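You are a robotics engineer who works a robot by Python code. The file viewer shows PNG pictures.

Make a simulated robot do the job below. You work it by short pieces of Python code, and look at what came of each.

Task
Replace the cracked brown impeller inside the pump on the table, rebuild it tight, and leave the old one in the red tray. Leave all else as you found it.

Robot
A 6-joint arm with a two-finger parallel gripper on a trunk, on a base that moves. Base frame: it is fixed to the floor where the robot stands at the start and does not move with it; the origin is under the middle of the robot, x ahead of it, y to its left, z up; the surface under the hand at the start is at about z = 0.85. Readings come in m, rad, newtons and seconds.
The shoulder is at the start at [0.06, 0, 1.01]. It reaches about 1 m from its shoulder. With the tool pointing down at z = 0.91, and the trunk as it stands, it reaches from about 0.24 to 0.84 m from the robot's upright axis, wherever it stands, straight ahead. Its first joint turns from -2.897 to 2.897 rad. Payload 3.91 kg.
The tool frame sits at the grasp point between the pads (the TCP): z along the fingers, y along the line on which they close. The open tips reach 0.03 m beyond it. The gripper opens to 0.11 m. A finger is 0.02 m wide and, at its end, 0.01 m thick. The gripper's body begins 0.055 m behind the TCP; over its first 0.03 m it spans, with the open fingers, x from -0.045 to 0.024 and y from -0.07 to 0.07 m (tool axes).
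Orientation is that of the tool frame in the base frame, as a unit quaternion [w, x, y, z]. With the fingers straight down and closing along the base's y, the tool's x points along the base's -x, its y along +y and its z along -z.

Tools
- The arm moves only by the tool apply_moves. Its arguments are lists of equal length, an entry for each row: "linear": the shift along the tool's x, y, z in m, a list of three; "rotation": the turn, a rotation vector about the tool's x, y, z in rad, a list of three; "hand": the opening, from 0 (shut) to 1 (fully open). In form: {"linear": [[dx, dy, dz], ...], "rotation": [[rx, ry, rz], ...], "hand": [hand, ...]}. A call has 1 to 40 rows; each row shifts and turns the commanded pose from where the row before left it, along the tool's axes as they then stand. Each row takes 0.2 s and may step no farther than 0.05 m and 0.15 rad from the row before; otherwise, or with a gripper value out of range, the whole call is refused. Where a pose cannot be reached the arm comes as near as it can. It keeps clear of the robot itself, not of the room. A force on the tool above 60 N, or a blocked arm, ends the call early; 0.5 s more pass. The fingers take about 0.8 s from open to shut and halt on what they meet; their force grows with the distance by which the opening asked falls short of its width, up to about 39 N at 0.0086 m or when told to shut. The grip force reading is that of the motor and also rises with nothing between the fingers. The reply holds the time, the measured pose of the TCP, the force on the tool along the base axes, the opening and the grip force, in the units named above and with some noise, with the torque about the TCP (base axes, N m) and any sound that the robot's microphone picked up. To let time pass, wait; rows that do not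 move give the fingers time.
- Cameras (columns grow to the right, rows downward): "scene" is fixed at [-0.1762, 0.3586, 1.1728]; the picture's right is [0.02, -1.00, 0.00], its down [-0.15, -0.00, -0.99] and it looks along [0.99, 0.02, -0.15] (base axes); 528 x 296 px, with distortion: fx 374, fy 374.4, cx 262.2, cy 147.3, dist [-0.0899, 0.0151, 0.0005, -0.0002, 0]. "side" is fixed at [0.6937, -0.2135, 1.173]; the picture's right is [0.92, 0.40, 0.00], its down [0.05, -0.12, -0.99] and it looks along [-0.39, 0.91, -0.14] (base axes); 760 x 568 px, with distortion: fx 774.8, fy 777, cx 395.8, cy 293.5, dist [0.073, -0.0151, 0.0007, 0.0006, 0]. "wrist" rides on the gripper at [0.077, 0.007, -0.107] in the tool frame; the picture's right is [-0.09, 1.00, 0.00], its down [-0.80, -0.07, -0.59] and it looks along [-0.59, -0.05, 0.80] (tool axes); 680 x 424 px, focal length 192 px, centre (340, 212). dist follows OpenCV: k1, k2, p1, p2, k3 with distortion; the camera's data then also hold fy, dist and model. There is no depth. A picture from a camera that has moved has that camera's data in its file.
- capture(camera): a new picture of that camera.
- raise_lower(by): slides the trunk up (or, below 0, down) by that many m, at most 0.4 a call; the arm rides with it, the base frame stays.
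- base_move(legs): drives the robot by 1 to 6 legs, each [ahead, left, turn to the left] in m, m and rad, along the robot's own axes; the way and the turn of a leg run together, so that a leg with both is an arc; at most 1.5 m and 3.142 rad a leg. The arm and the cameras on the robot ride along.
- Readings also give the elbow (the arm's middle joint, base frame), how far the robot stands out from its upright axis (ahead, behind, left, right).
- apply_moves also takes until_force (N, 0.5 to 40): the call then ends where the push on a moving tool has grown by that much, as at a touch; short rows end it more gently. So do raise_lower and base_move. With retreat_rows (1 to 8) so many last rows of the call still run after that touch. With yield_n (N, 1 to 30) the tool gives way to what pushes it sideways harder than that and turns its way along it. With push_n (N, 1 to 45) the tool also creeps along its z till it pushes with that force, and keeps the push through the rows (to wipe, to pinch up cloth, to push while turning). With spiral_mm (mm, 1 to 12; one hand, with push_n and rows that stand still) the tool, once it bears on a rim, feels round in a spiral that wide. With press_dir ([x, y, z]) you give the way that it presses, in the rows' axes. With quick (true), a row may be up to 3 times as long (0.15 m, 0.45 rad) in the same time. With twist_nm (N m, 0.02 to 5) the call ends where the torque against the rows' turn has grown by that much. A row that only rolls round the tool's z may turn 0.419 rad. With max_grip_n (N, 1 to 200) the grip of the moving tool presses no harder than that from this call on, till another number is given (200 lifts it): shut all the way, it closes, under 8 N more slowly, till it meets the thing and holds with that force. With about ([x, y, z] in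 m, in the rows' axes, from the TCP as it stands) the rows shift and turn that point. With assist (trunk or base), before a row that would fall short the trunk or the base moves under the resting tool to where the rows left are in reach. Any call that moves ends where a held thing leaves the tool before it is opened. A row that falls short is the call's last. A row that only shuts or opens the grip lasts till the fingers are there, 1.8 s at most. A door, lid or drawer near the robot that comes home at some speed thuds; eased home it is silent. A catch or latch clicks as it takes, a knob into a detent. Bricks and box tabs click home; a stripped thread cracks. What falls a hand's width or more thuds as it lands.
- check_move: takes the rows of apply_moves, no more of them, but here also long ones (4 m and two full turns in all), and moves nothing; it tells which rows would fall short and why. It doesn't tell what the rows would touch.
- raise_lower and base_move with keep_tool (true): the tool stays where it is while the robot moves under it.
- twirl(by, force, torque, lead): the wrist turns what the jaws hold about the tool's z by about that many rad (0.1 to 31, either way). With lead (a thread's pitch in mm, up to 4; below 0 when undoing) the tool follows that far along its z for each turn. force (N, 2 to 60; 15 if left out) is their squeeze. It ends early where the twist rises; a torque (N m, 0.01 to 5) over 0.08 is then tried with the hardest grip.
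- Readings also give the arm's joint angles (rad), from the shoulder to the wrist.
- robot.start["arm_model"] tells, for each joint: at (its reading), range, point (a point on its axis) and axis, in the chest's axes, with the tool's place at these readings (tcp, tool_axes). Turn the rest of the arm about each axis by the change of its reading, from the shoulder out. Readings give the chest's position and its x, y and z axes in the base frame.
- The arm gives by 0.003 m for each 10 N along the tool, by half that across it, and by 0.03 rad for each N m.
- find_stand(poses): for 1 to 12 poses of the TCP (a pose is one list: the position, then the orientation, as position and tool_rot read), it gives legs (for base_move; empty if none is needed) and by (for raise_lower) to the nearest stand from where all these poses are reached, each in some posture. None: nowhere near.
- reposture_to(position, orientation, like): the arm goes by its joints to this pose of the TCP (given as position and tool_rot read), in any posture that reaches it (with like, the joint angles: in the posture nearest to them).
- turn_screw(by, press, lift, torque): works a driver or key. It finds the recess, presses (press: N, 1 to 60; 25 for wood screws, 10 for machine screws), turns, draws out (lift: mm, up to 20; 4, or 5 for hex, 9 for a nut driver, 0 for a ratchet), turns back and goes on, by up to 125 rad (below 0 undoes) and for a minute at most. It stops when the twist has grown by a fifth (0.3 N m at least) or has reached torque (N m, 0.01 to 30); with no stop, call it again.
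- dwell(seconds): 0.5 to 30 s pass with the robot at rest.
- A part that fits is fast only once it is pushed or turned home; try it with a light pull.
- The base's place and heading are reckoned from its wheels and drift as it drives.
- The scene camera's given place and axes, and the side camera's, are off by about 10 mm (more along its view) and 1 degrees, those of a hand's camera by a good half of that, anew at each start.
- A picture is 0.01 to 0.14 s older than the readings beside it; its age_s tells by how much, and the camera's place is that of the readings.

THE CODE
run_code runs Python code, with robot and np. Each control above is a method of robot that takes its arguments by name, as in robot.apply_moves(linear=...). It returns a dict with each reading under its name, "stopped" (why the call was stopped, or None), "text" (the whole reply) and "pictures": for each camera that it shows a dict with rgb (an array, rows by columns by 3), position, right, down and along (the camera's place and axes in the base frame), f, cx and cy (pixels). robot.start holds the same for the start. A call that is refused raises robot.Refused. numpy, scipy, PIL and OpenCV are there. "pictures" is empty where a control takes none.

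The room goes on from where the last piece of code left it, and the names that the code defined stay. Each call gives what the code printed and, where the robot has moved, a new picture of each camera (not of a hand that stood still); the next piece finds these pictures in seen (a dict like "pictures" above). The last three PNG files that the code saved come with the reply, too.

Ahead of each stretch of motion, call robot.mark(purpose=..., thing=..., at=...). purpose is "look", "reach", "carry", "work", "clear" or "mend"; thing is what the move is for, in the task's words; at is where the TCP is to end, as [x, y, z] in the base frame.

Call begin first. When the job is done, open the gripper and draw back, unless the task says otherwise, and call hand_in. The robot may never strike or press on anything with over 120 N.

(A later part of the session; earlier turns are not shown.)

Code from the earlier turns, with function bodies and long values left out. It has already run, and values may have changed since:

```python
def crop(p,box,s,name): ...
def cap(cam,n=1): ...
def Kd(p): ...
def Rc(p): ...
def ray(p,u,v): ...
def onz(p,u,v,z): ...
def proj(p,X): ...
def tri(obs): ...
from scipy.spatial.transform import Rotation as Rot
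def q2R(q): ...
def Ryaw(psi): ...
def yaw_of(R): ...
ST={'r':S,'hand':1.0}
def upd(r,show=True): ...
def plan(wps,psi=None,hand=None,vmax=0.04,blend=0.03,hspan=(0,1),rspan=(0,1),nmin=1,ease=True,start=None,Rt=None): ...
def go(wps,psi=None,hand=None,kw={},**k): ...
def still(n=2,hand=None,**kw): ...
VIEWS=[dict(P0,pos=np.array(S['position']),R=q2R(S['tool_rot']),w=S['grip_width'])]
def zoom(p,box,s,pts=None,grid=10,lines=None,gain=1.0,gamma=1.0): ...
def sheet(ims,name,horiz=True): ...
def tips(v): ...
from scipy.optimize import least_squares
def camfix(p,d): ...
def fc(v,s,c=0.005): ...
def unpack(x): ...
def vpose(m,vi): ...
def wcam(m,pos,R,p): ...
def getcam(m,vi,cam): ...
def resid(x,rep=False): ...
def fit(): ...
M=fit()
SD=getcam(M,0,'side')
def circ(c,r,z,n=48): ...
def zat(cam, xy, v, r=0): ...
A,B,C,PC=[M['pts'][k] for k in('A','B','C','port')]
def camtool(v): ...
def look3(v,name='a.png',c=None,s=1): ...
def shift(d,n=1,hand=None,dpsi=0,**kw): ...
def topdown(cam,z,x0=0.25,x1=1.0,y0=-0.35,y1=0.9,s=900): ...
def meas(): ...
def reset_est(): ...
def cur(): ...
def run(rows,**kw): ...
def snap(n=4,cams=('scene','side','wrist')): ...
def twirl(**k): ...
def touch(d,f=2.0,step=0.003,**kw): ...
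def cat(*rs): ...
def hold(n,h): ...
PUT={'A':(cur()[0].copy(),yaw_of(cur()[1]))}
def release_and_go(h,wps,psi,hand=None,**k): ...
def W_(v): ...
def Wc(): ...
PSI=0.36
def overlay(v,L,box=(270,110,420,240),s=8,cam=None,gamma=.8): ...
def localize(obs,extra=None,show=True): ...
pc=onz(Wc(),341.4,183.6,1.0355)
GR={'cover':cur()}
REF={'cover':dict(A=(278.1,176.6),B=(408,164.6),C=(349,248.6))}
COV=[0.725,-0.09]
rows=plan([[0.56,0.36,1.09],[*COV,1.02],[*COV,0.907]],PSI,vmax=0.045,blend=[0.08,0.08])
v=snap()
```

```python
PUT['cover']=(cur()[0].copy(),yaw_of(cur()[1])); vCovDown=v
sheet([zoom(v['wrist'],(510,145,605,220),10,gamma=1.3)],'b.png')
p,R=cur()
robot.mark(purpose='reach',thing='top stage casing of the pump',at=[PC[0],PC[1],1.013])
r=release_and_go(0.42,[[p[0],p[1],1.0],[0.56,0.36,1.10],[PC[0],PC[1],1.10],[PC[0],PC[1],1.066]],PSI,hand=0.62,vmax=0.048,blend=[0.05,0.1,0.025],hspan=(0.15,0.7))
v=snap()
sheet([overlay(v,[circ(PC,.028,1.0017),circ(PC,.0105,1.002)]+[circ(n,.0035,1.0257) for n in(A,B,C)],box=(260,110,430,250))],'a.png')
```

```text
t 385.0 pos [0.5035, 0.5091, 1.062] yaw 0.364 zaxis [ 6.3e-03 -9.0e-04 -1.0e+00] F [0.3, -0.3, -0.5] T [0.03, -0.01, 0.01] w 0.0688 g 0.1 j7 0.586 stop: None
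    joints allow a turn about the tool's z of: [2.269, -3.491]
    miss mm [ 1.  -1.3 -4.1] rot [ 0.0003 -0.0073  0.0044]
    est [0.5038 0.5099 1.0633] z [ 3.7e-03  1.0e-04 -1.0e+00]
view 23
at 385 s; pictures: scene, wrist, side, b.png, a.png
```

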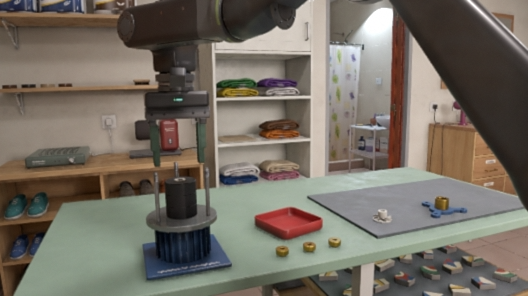

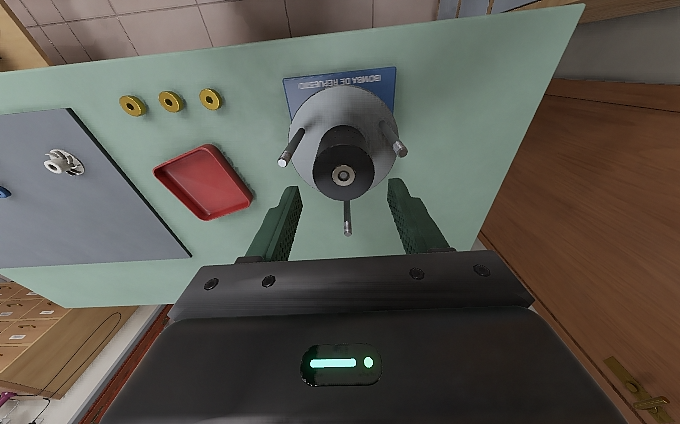

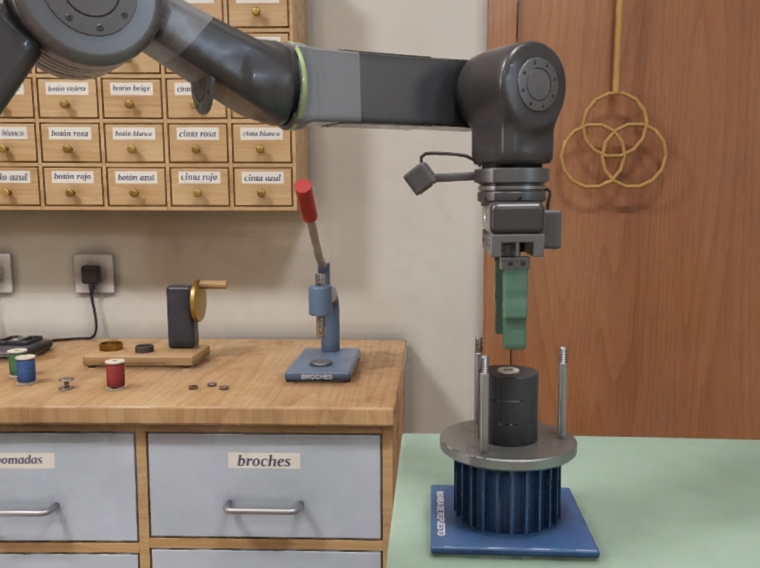

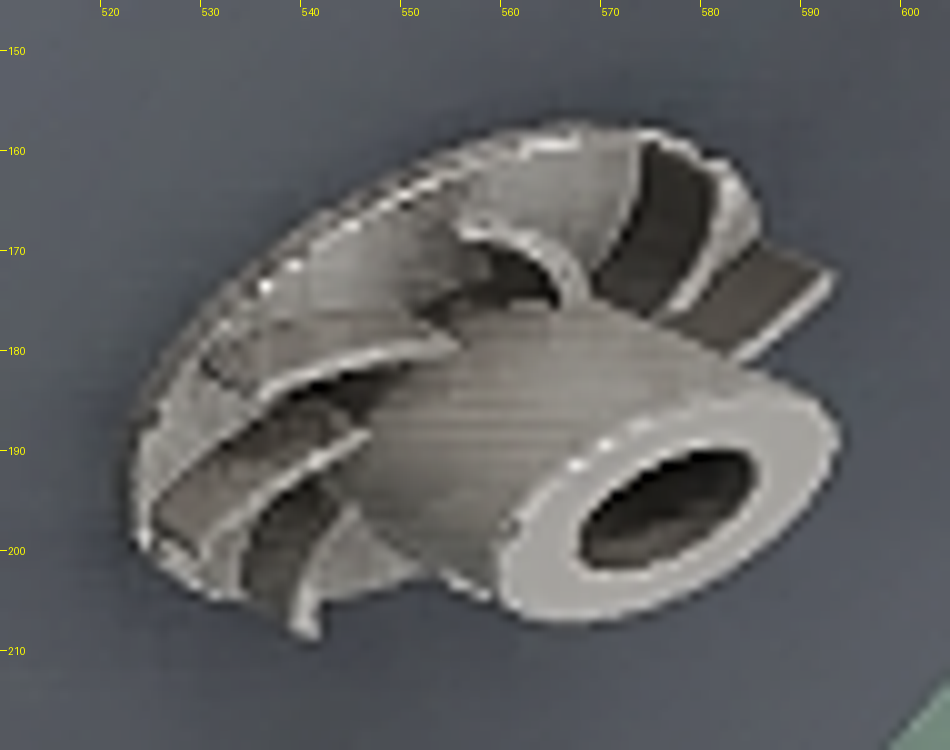

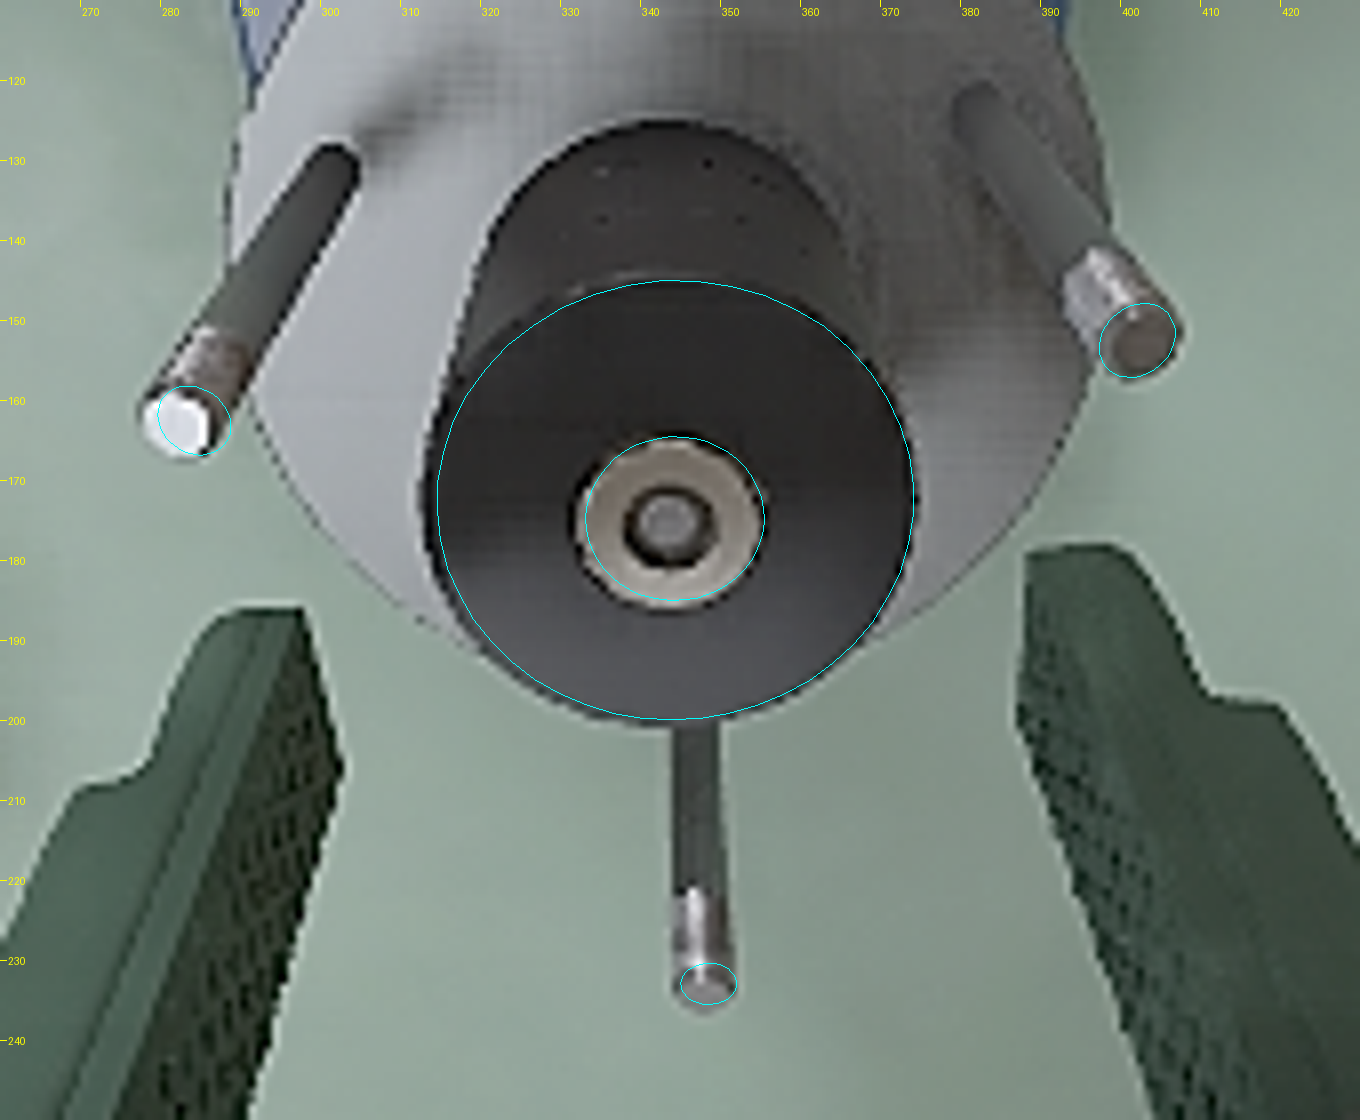

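```python
ST['est']=localize(dict(A=(282.3,162.8),B=(402.6,152.7),C=(347.9,233.5)))
pc=onz(Wc(),343.5,175.5,1.002); print('hub',pc)
r=go([[pc[0],pc[1],1.0140]],PSI,0.60,vmax=0.016)
v=snap(); look3(v,'b.png')
print('tip z by side',zat(SD,fc(v,-1,0.011),0))
```

```text
loc shift mm [ 0.5  0.8 -2. ] rot [ 0.0005 -0.0014  0.0006] res [ 0.4 -0.2 -0.4 -0.1  0.1  0.2]
hub [0.50341258 0.51062294 1.002     ]
t 386.1 pos [0.5011, 0.5098, 1.0171] yaw 0.354 zaxis [ 0.0027 -0.0036 -1.    ] F [-0.5, 0.3, 0.0] T [0.01, 0.02, 0.04] w 0.0653 g 0.2 j7 0.599 stop: None
    joints allow a turn about the tool's z of: [2.269, -3.491]
    miss mm [-1.6 -1.5  2.7] rot [-0.0024 -0.0034 -0.0046]
    est [0.5028 0.51   1.0151] z [ 1.1e-03 -8.0e-04 -1.0e+00]
view 24
tip z by side 1.25
at 386 s; pictures: scene, wrist, side, b.png
```

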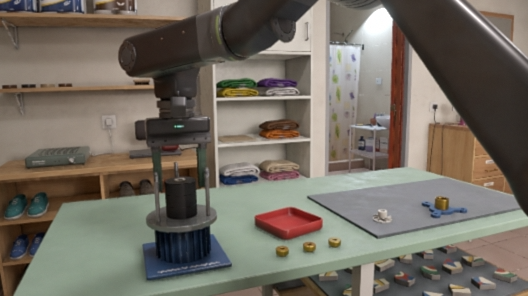

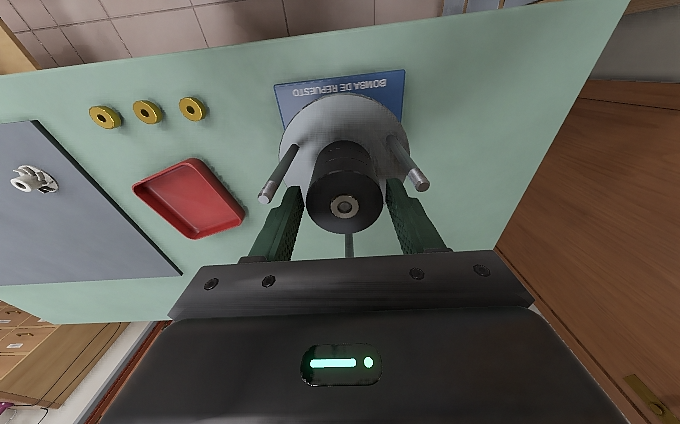

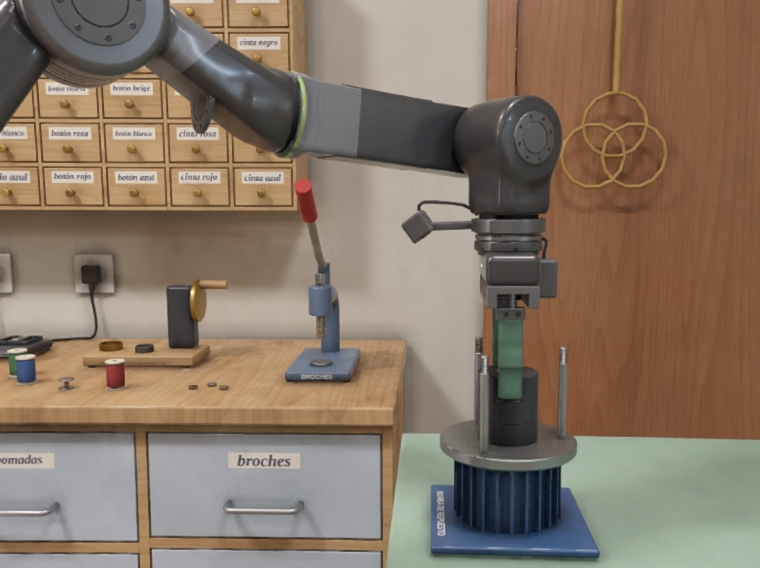

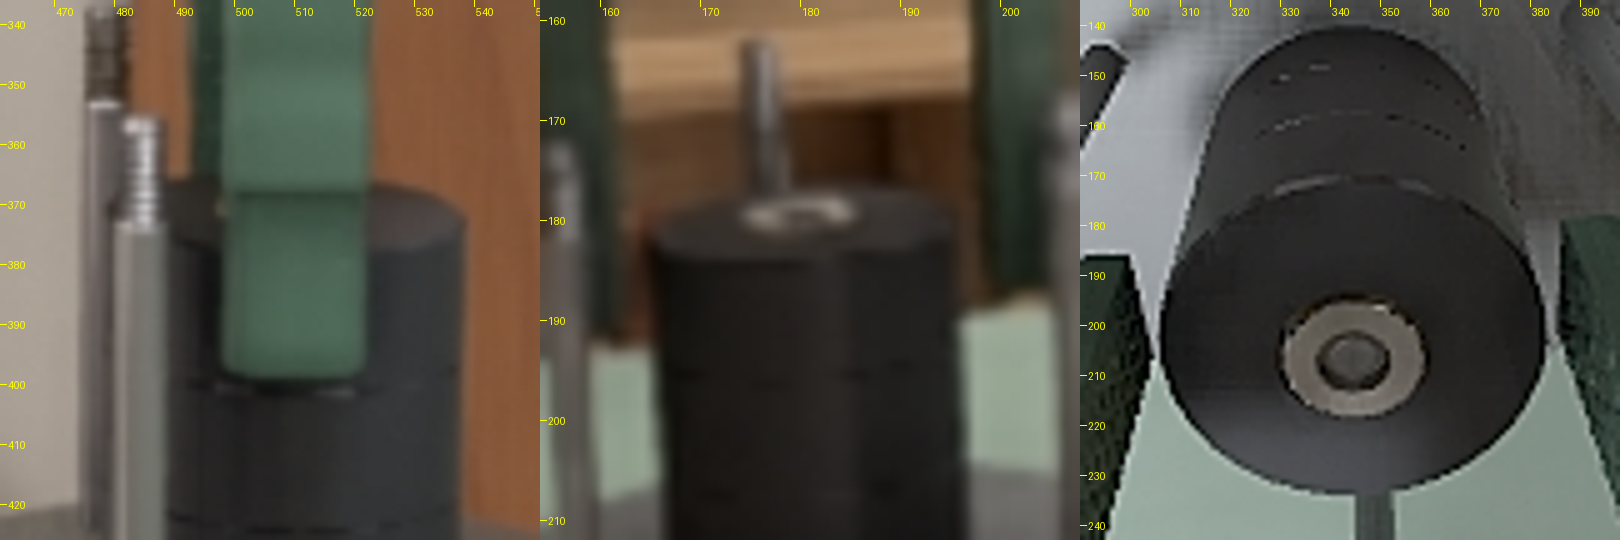

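```python
print(zat(SD,PC,399,.044))
r=run(dict(linear=[[-0.0016,0.0004,0],[0,0,0],[0,0,0]],rotation=[[0,0,0]]*3,hand=[0.57,0,0]),max_grip_n=20)
v=snap(); look3(v,'b.png'); vG3=v; GR['c3']=cur()
robot.mark(purpose='carry',thing='top stage casing',at=[0.755,0.03,0.892])
r=shift([0,0,0.03],n=5,until_force=8)
v=snap(); look3(v); vU3=v
sheet([zoom(v['side'],(465,320,575,455),8,gamma=.7)],'c.png')
```

```text
0.9854729705457088
t 387.2 pos [0.5039, 0.5106, 1.0162] yaw 0.356 zaxis [ 0.0011 -0.0059 -1.    ] F [0.1, 0.0, 0.8] T [0.03, -0.01, -0.03] w 0.0573 g 17.0 j7 0.597 stop: None
    mean force: [-0.02, -0.25, 0.44] | joints allow a turn about the tool's z of: [2.269, -3.491]
    miss mm [-0.3 -0.8  1.3] rot [-0.0039 -0.0005 -0.0016]
    est [0.504  0.5107 1.0155] z [ 0.0013 -0.0018 -1.    ]
view 25
t 388.8 pos [0.5039, 0.5127, 1.0466] yaw 0.356 zaxis [ 0.0011 -0.0059 -1.    ] F [0.3, 0.0, 0.2] T [-0.01, -0.02, 0.02] w 0.0573 g 17.0 j7 0.597 stop: None
    joints allow a turn about the tool's z of: [2.269, -3.491]
    miss mm [0.2 1.3 0.6] rot [-0.0031  0.0002 -0.0018]
    est [0.5041 0.5111 1.0456] z [ 0.0012 -0.0025 -1.    ]
view 26
at 389 s; pictures: scene, wrist, side, b.png, a.png, c.png
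```

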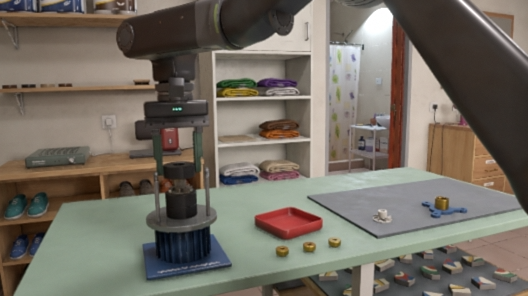

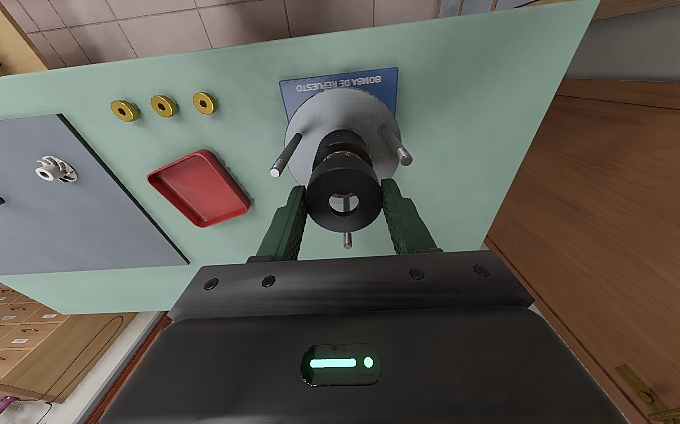

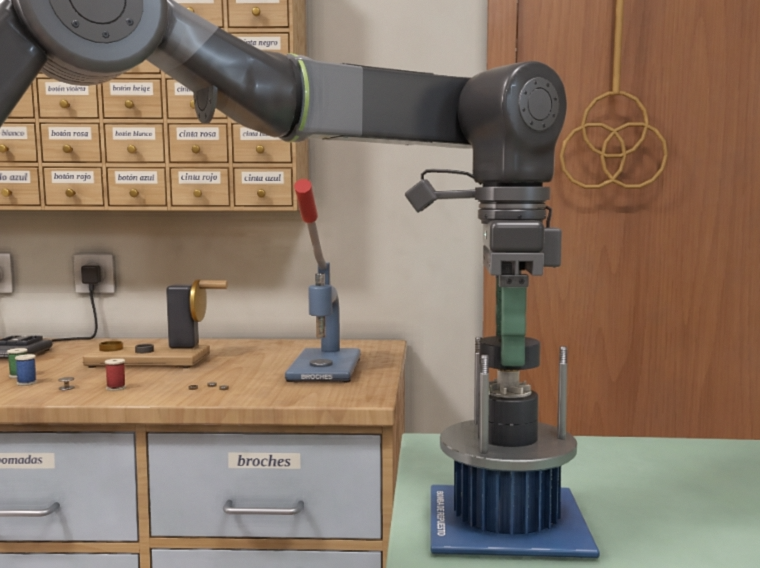

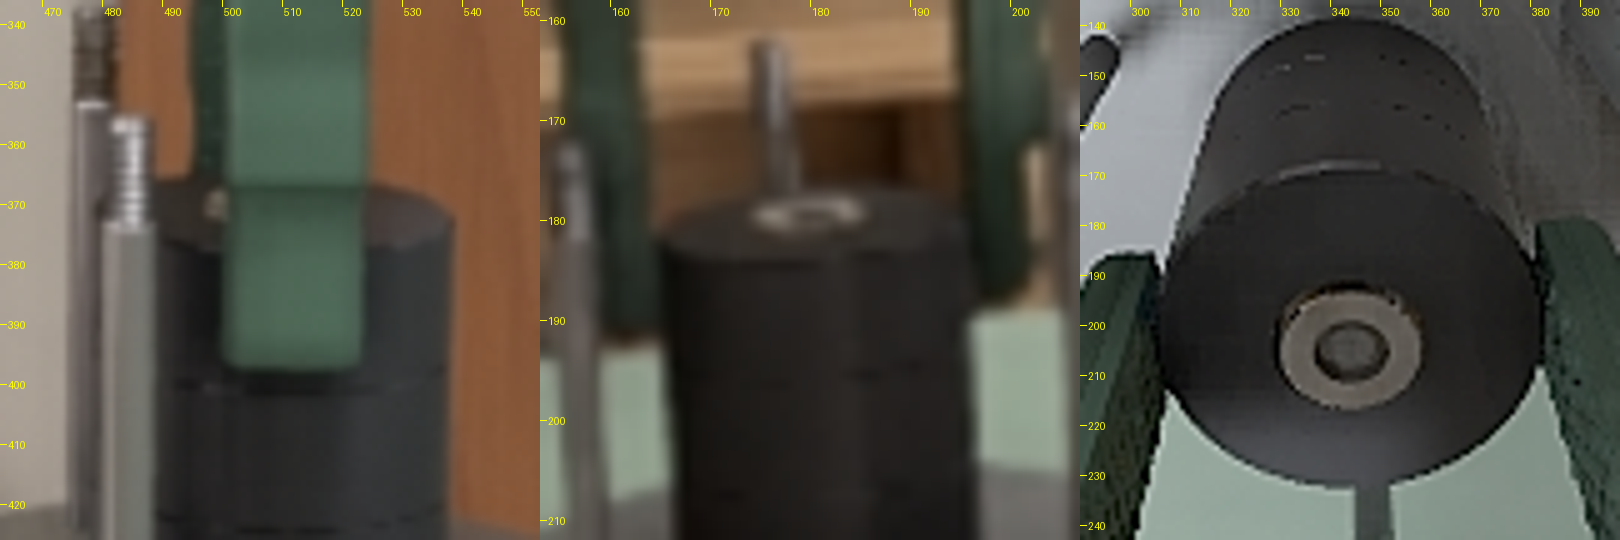

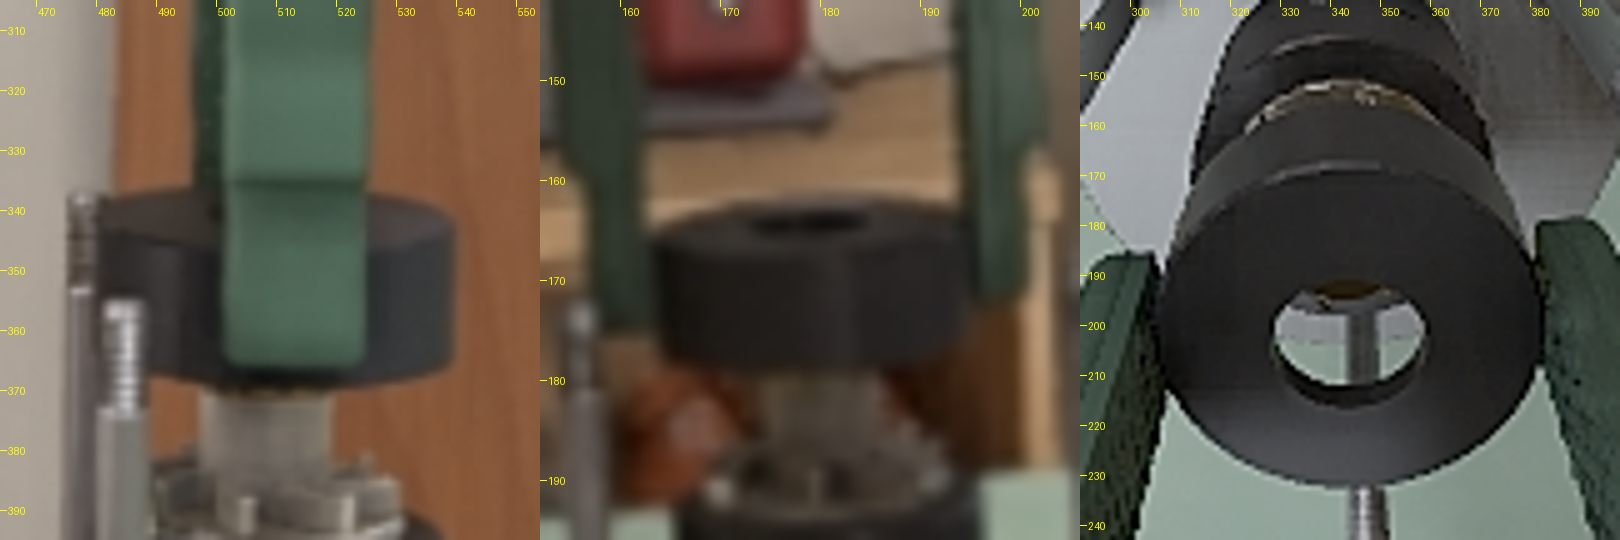

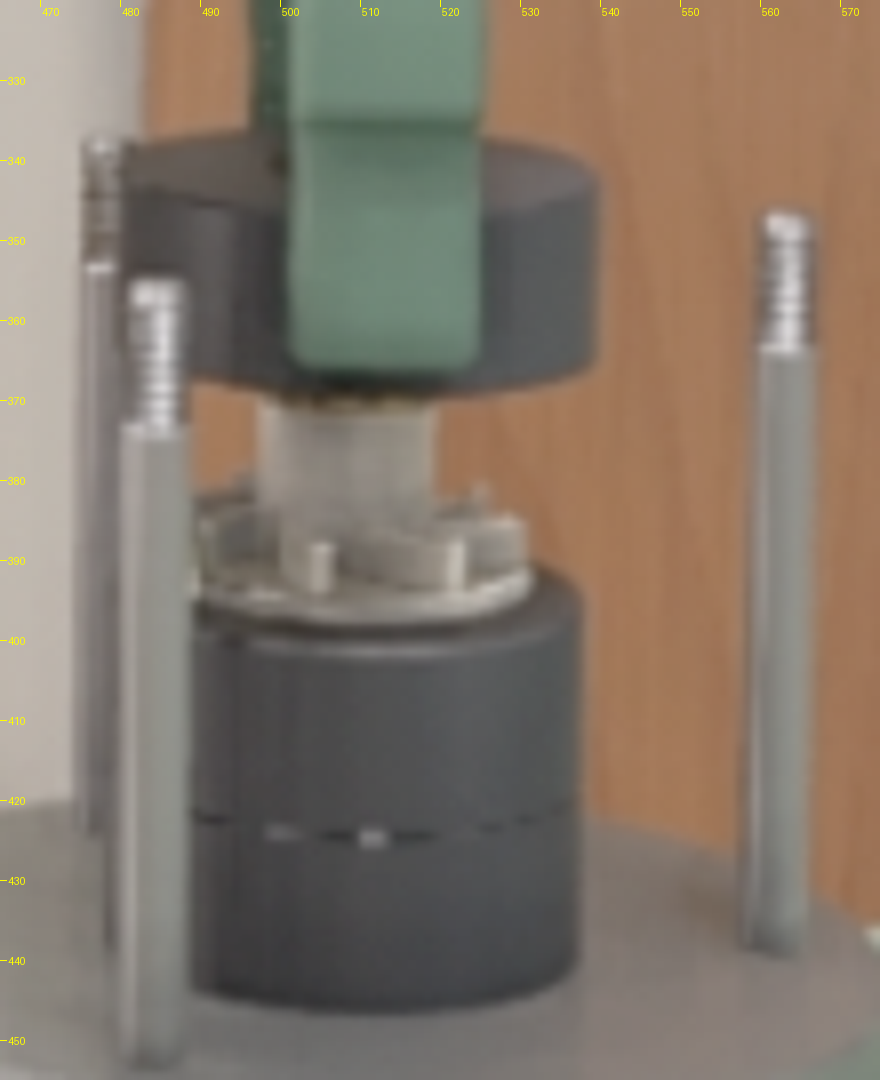

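```python
SPOT={'c3':[0.772,0.035],'c2':[0.742,0.132],'i3':[0.665,0.005],'i2':[0.622,0.075]}
p,R=cur()
robot.mark(purpose='carry',thing='top stage casing',at=[*SPOT['c3'],0.894])
rows=plan([[p[0],p[1],1.095],[0.60,0.34,1.08],[*SPOT['c3'],0.99],[*SPOT['c3'],0.904]],PSI,vmax=0.045,blend=[0.02,0.08,0.06])
print(len(rows['hand']),robot.check_move(**rows)['text'])
r=run(rows)
r=touch(0.018,2.5)
assert r['stopped'] and abs(cur()[0][2]-0.894)<0.004
PUT['c3']=(cur()[0].copy(),yaw_of(cur()[1])); vD3=snap(); look3(vD3,'b.png')
p,R=cur()
robot.mark(purpose='reach',thing='top impeller',at=[PC[0],PC[1],1.021])
r=release_and_go(0.62,[[p[0],p[1],0.99],[0.58,0.37,1.09],[PC[0],PC[1],1.09],[PC[0],PC[1],1.05]],PSI,hand=0.29,vmax=0.048,blend=[0.05,0.1,0.025],hspan=(0.15,0.7))
v=snap()
sheet([overlay(v,[circ(PC,.0215,0.983),circ(PC,.0105,1.002)]+[circ(n,.0035,1.0257) for n in(A,B,C)],box=(260,115,430,260))],'a.png')
```

```text
18 every row is in reach
t 393.4 pos [0.7717, 0.0374, 0.905] yaw 0.364 zaxis [-0.0036 -0.0027 -1.    ] F [-0.4, -0.4, -0.6] T [0.02, -0.01, 0.0] w 0.0573 g 17.4 j7 -0.218 stop: None
    joints allow a turn about the tool's z of: [3.142, -2.793]
    miss mm [0.6 2.2 0.9] rot [-0.0022  0.0027  0.0044]
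    est [0.7724 0.0365 0.9046] z [-7.e-04 -6.e-04 -1.e+00]
t 395.1 pos [0.7716, 0.0381, 0.8941] yaw 0.366 zaxis [-0.0036 -0.0027 -1.    ] F [-0.6, -1.2, -0.5] T [-0.03, 0.0, -0.01] w 0.0573 g 17.3 j7 -0.218 stop: stopped in row 6: the force on the tool changed by as much as was asked; the commanded pose now lies on the row's line, as far along as the tool got
    joints allow a turn about the tool's z of: [3.142, -2.793] | stopped in row 6: the force on the tool changed by as much as was asked; the commanded pose now lies on the row's line, as far along as the tool got
    est [0.772  0.0375 0.8937] z [-0.0024 -0.0026 -1.    ]
view 27
t 399.4 pos [0.5033, 0.5097, 1.0512] yaw 0.356 zaxis [ 2.e-03  4.e-04 -1.e+00] F [-0.6, 0.1, 0.4] T [0.02, 0.0, 0.03] w 0.0322 g 0.1 j7 0.593 stop: None
    joints allow a turn about the tool's z of: [2.269, -3.491]
    miss mm [ 0.9 -1.7  1.2] rot [ 0.0014 -0.0028 -0.0032]
    est [0.5038 0.5096 1.0508] z [ 1.4e-03  7.0e-04 -1.0e+00]
view 28
at 399 s; pictures: scene, wrist, side, b.png, a.png
```

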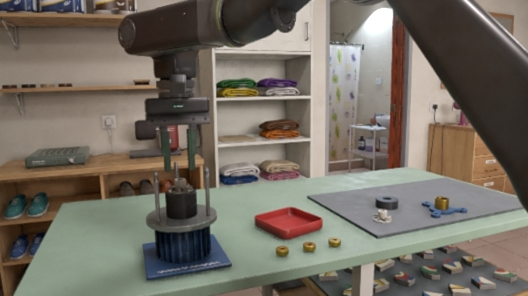

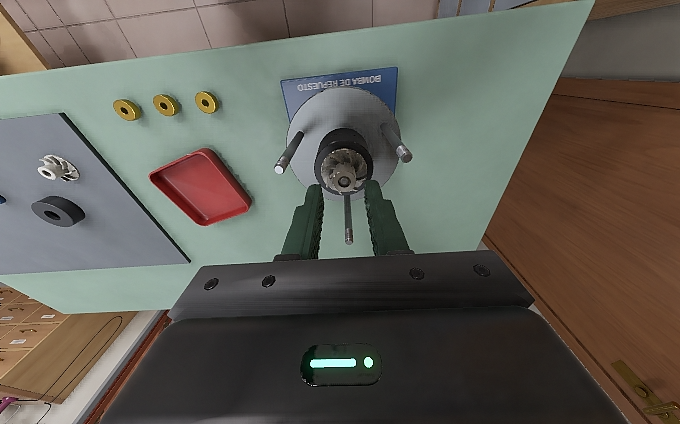

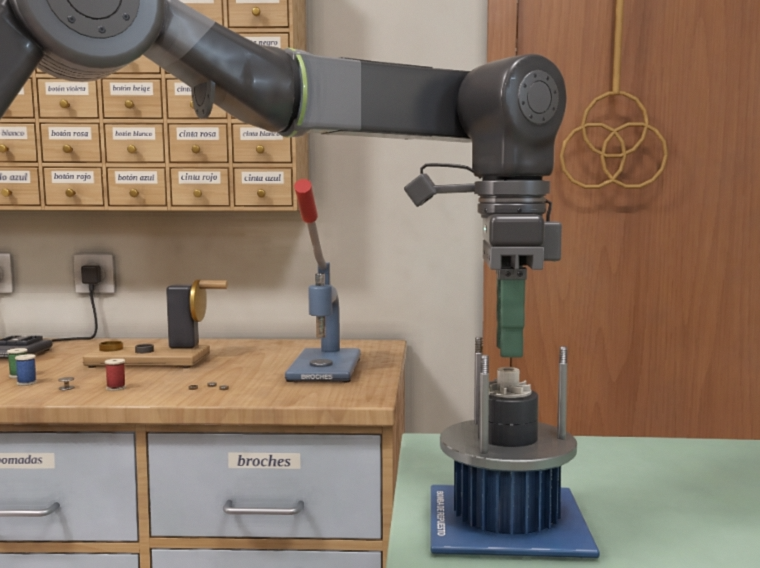

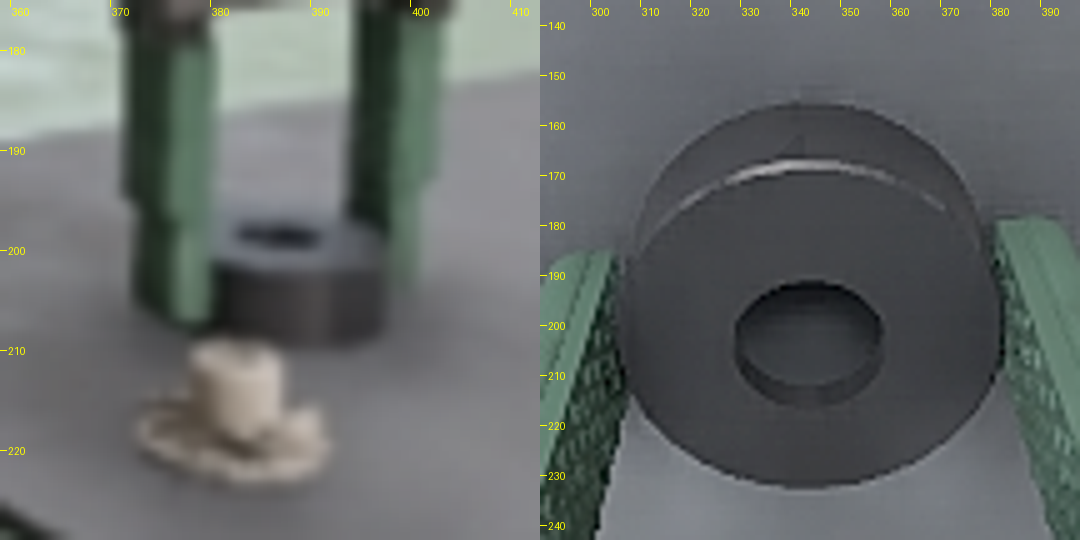

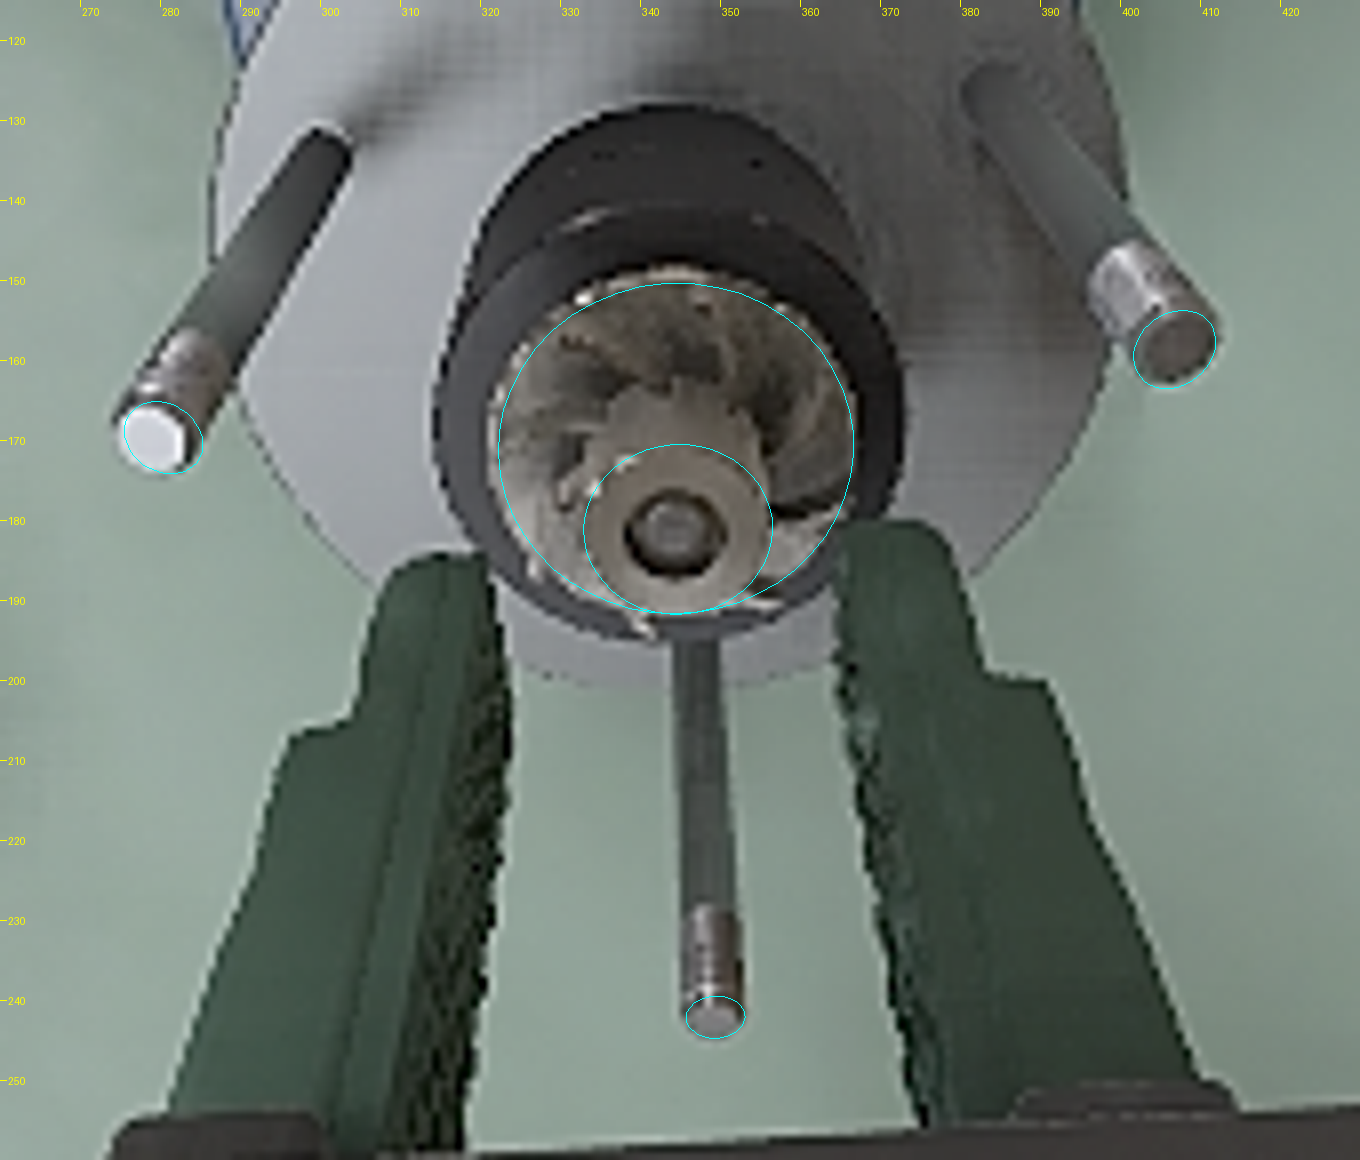

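```python
print('vane top',zat(SD,PC,388,.021),'hub top',zat(SD,PC,372,.0102))
ST['est']=localize(dict(A=(279.6,169.8),B=(407,158.6),C=(349.1,242.2)))
pc=onz(Wc(),344.4,181.4,1.002); print('hub',pc)
r=go([[pc[0],pc[1],1.0215]],PSI,0.275,vmax=0.012)
v=snap(); look3(v)
def axpx(z):
    p,R=cur(); return proj(Wc(),p+R@np.array([0,0,z]))[0].round(1)
print(axpx(cur()[0][2]-1.002))
```

```text
vane top 0.9899637867654086 hub top 1.0028562633904867
loc shift mm [ 0.3  0.4 -0.7] rot [ 0.0004 -0.0008  0.    ] res [ 0.1 -0.1 -0.2 -0.   0.1  0.2]
hub [0.50308688 0.51067128 1.002     ]
t 401.1 pos [0.5052, 0.5107, 1.0239] yaw 0.356 zaxis [ 0.  0. -1.] F [1.0, -0.2, 0.0] T [0.0, 0.03, -0.01] w 0.0307 g 0.0 j7 0.593 stop: None
    joints allow a turn about the tool's z of: [2.269, -3.491]
    miss mm [ 2.3 -0.3  2.4] rot [ 0.0008 -0.0006 -0.0038]
    est [0.504  0.5105 1.0225] z [ 2.e-04  3.e-04 -1.e+00]
view 29
[343.7 199. ]
at 401 s; pictures: scene, wrist, side, a.png
```

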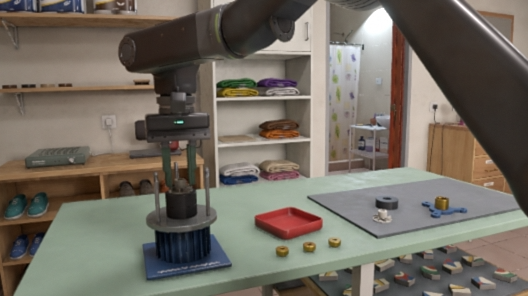

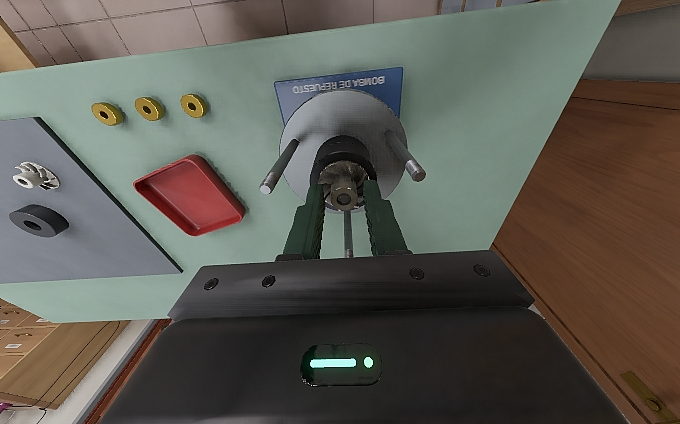

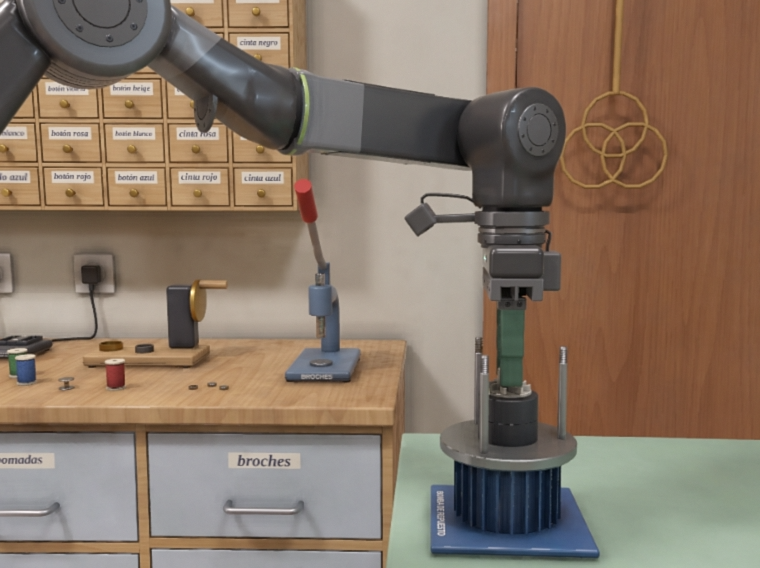

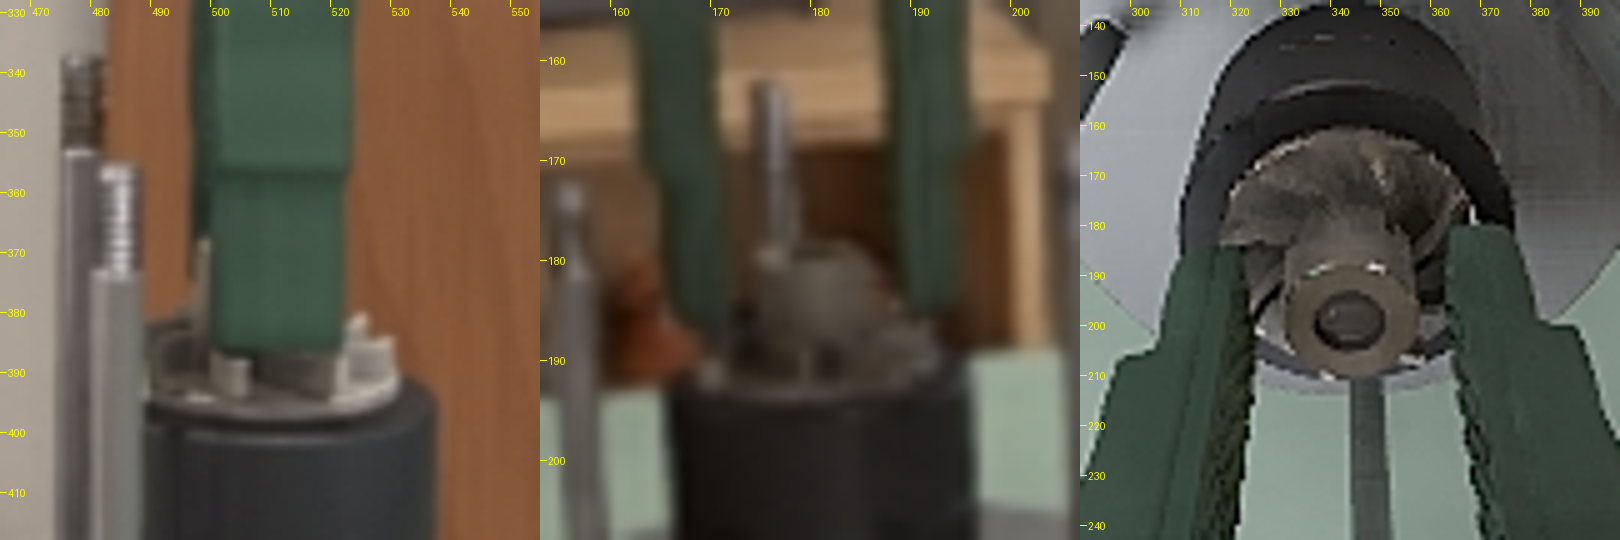

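```python
r=still(2,hand=0.0,max_grip_n=16)
vGi3=snap(); look3(vGi3,'b.png'); GR['i3']=cur()
robot.mark(purpose='carry',thing='top impeller',at=[*SPOT['i3'],0.90])
r=shift([0,0,0.032],n=5,until_force=6)
v=snap(); look3(v); vUi3=v
sheet([zoom(v['side'],(465,320,575,455),8,gamma=.7)],'c.png')
```

```text
t 402.7 pos [0.5047, 0.5109, 1.0236] yaw 0.356 zaxis [-0.0013 -0.0043 -1.    ] F [-0.1, -0.3, 1.3] T [-0.02, 0.01, 0.03] w 0.0207 g 14.3 j7 0.595 stop: None
    mean force: [0.01, 0.05, -0.12] | joints allow a turn about the tool's z of: [2.269, -3.491]
    miss mm [ 0.9 -0.1  0.8] rot [-0.0045  0.0026 -0.0013]
    est [0.5043 0.5105 1.0227] z [-5.e-04 -8.e-04 -1.e+00]
view 30
t 404.4 pos [0.5045, 0.5117, 1.0545] yaw 0.356 zaxis [-0.0013 -0.0043 -1.    ] F [-1.2, -0.2, -0.5] T [0.03, -0.01, -0.01] w 0.0207 g 14.5 j7 0.595 stop: None
    joints allow a turn about the tool's z of: [2.269, -3.491]
    miss mm [-0.2  0.6 -0. ] rot [-0.0033  0.0013 -0.0018]
    est [0.5042 0.5107 1.0547] z [-8.0e-04 -1.7e-03 -1.0e+00]
view 31
at 404 s; pictures: scene, wrist, side, b.png, a.png, c.png
```

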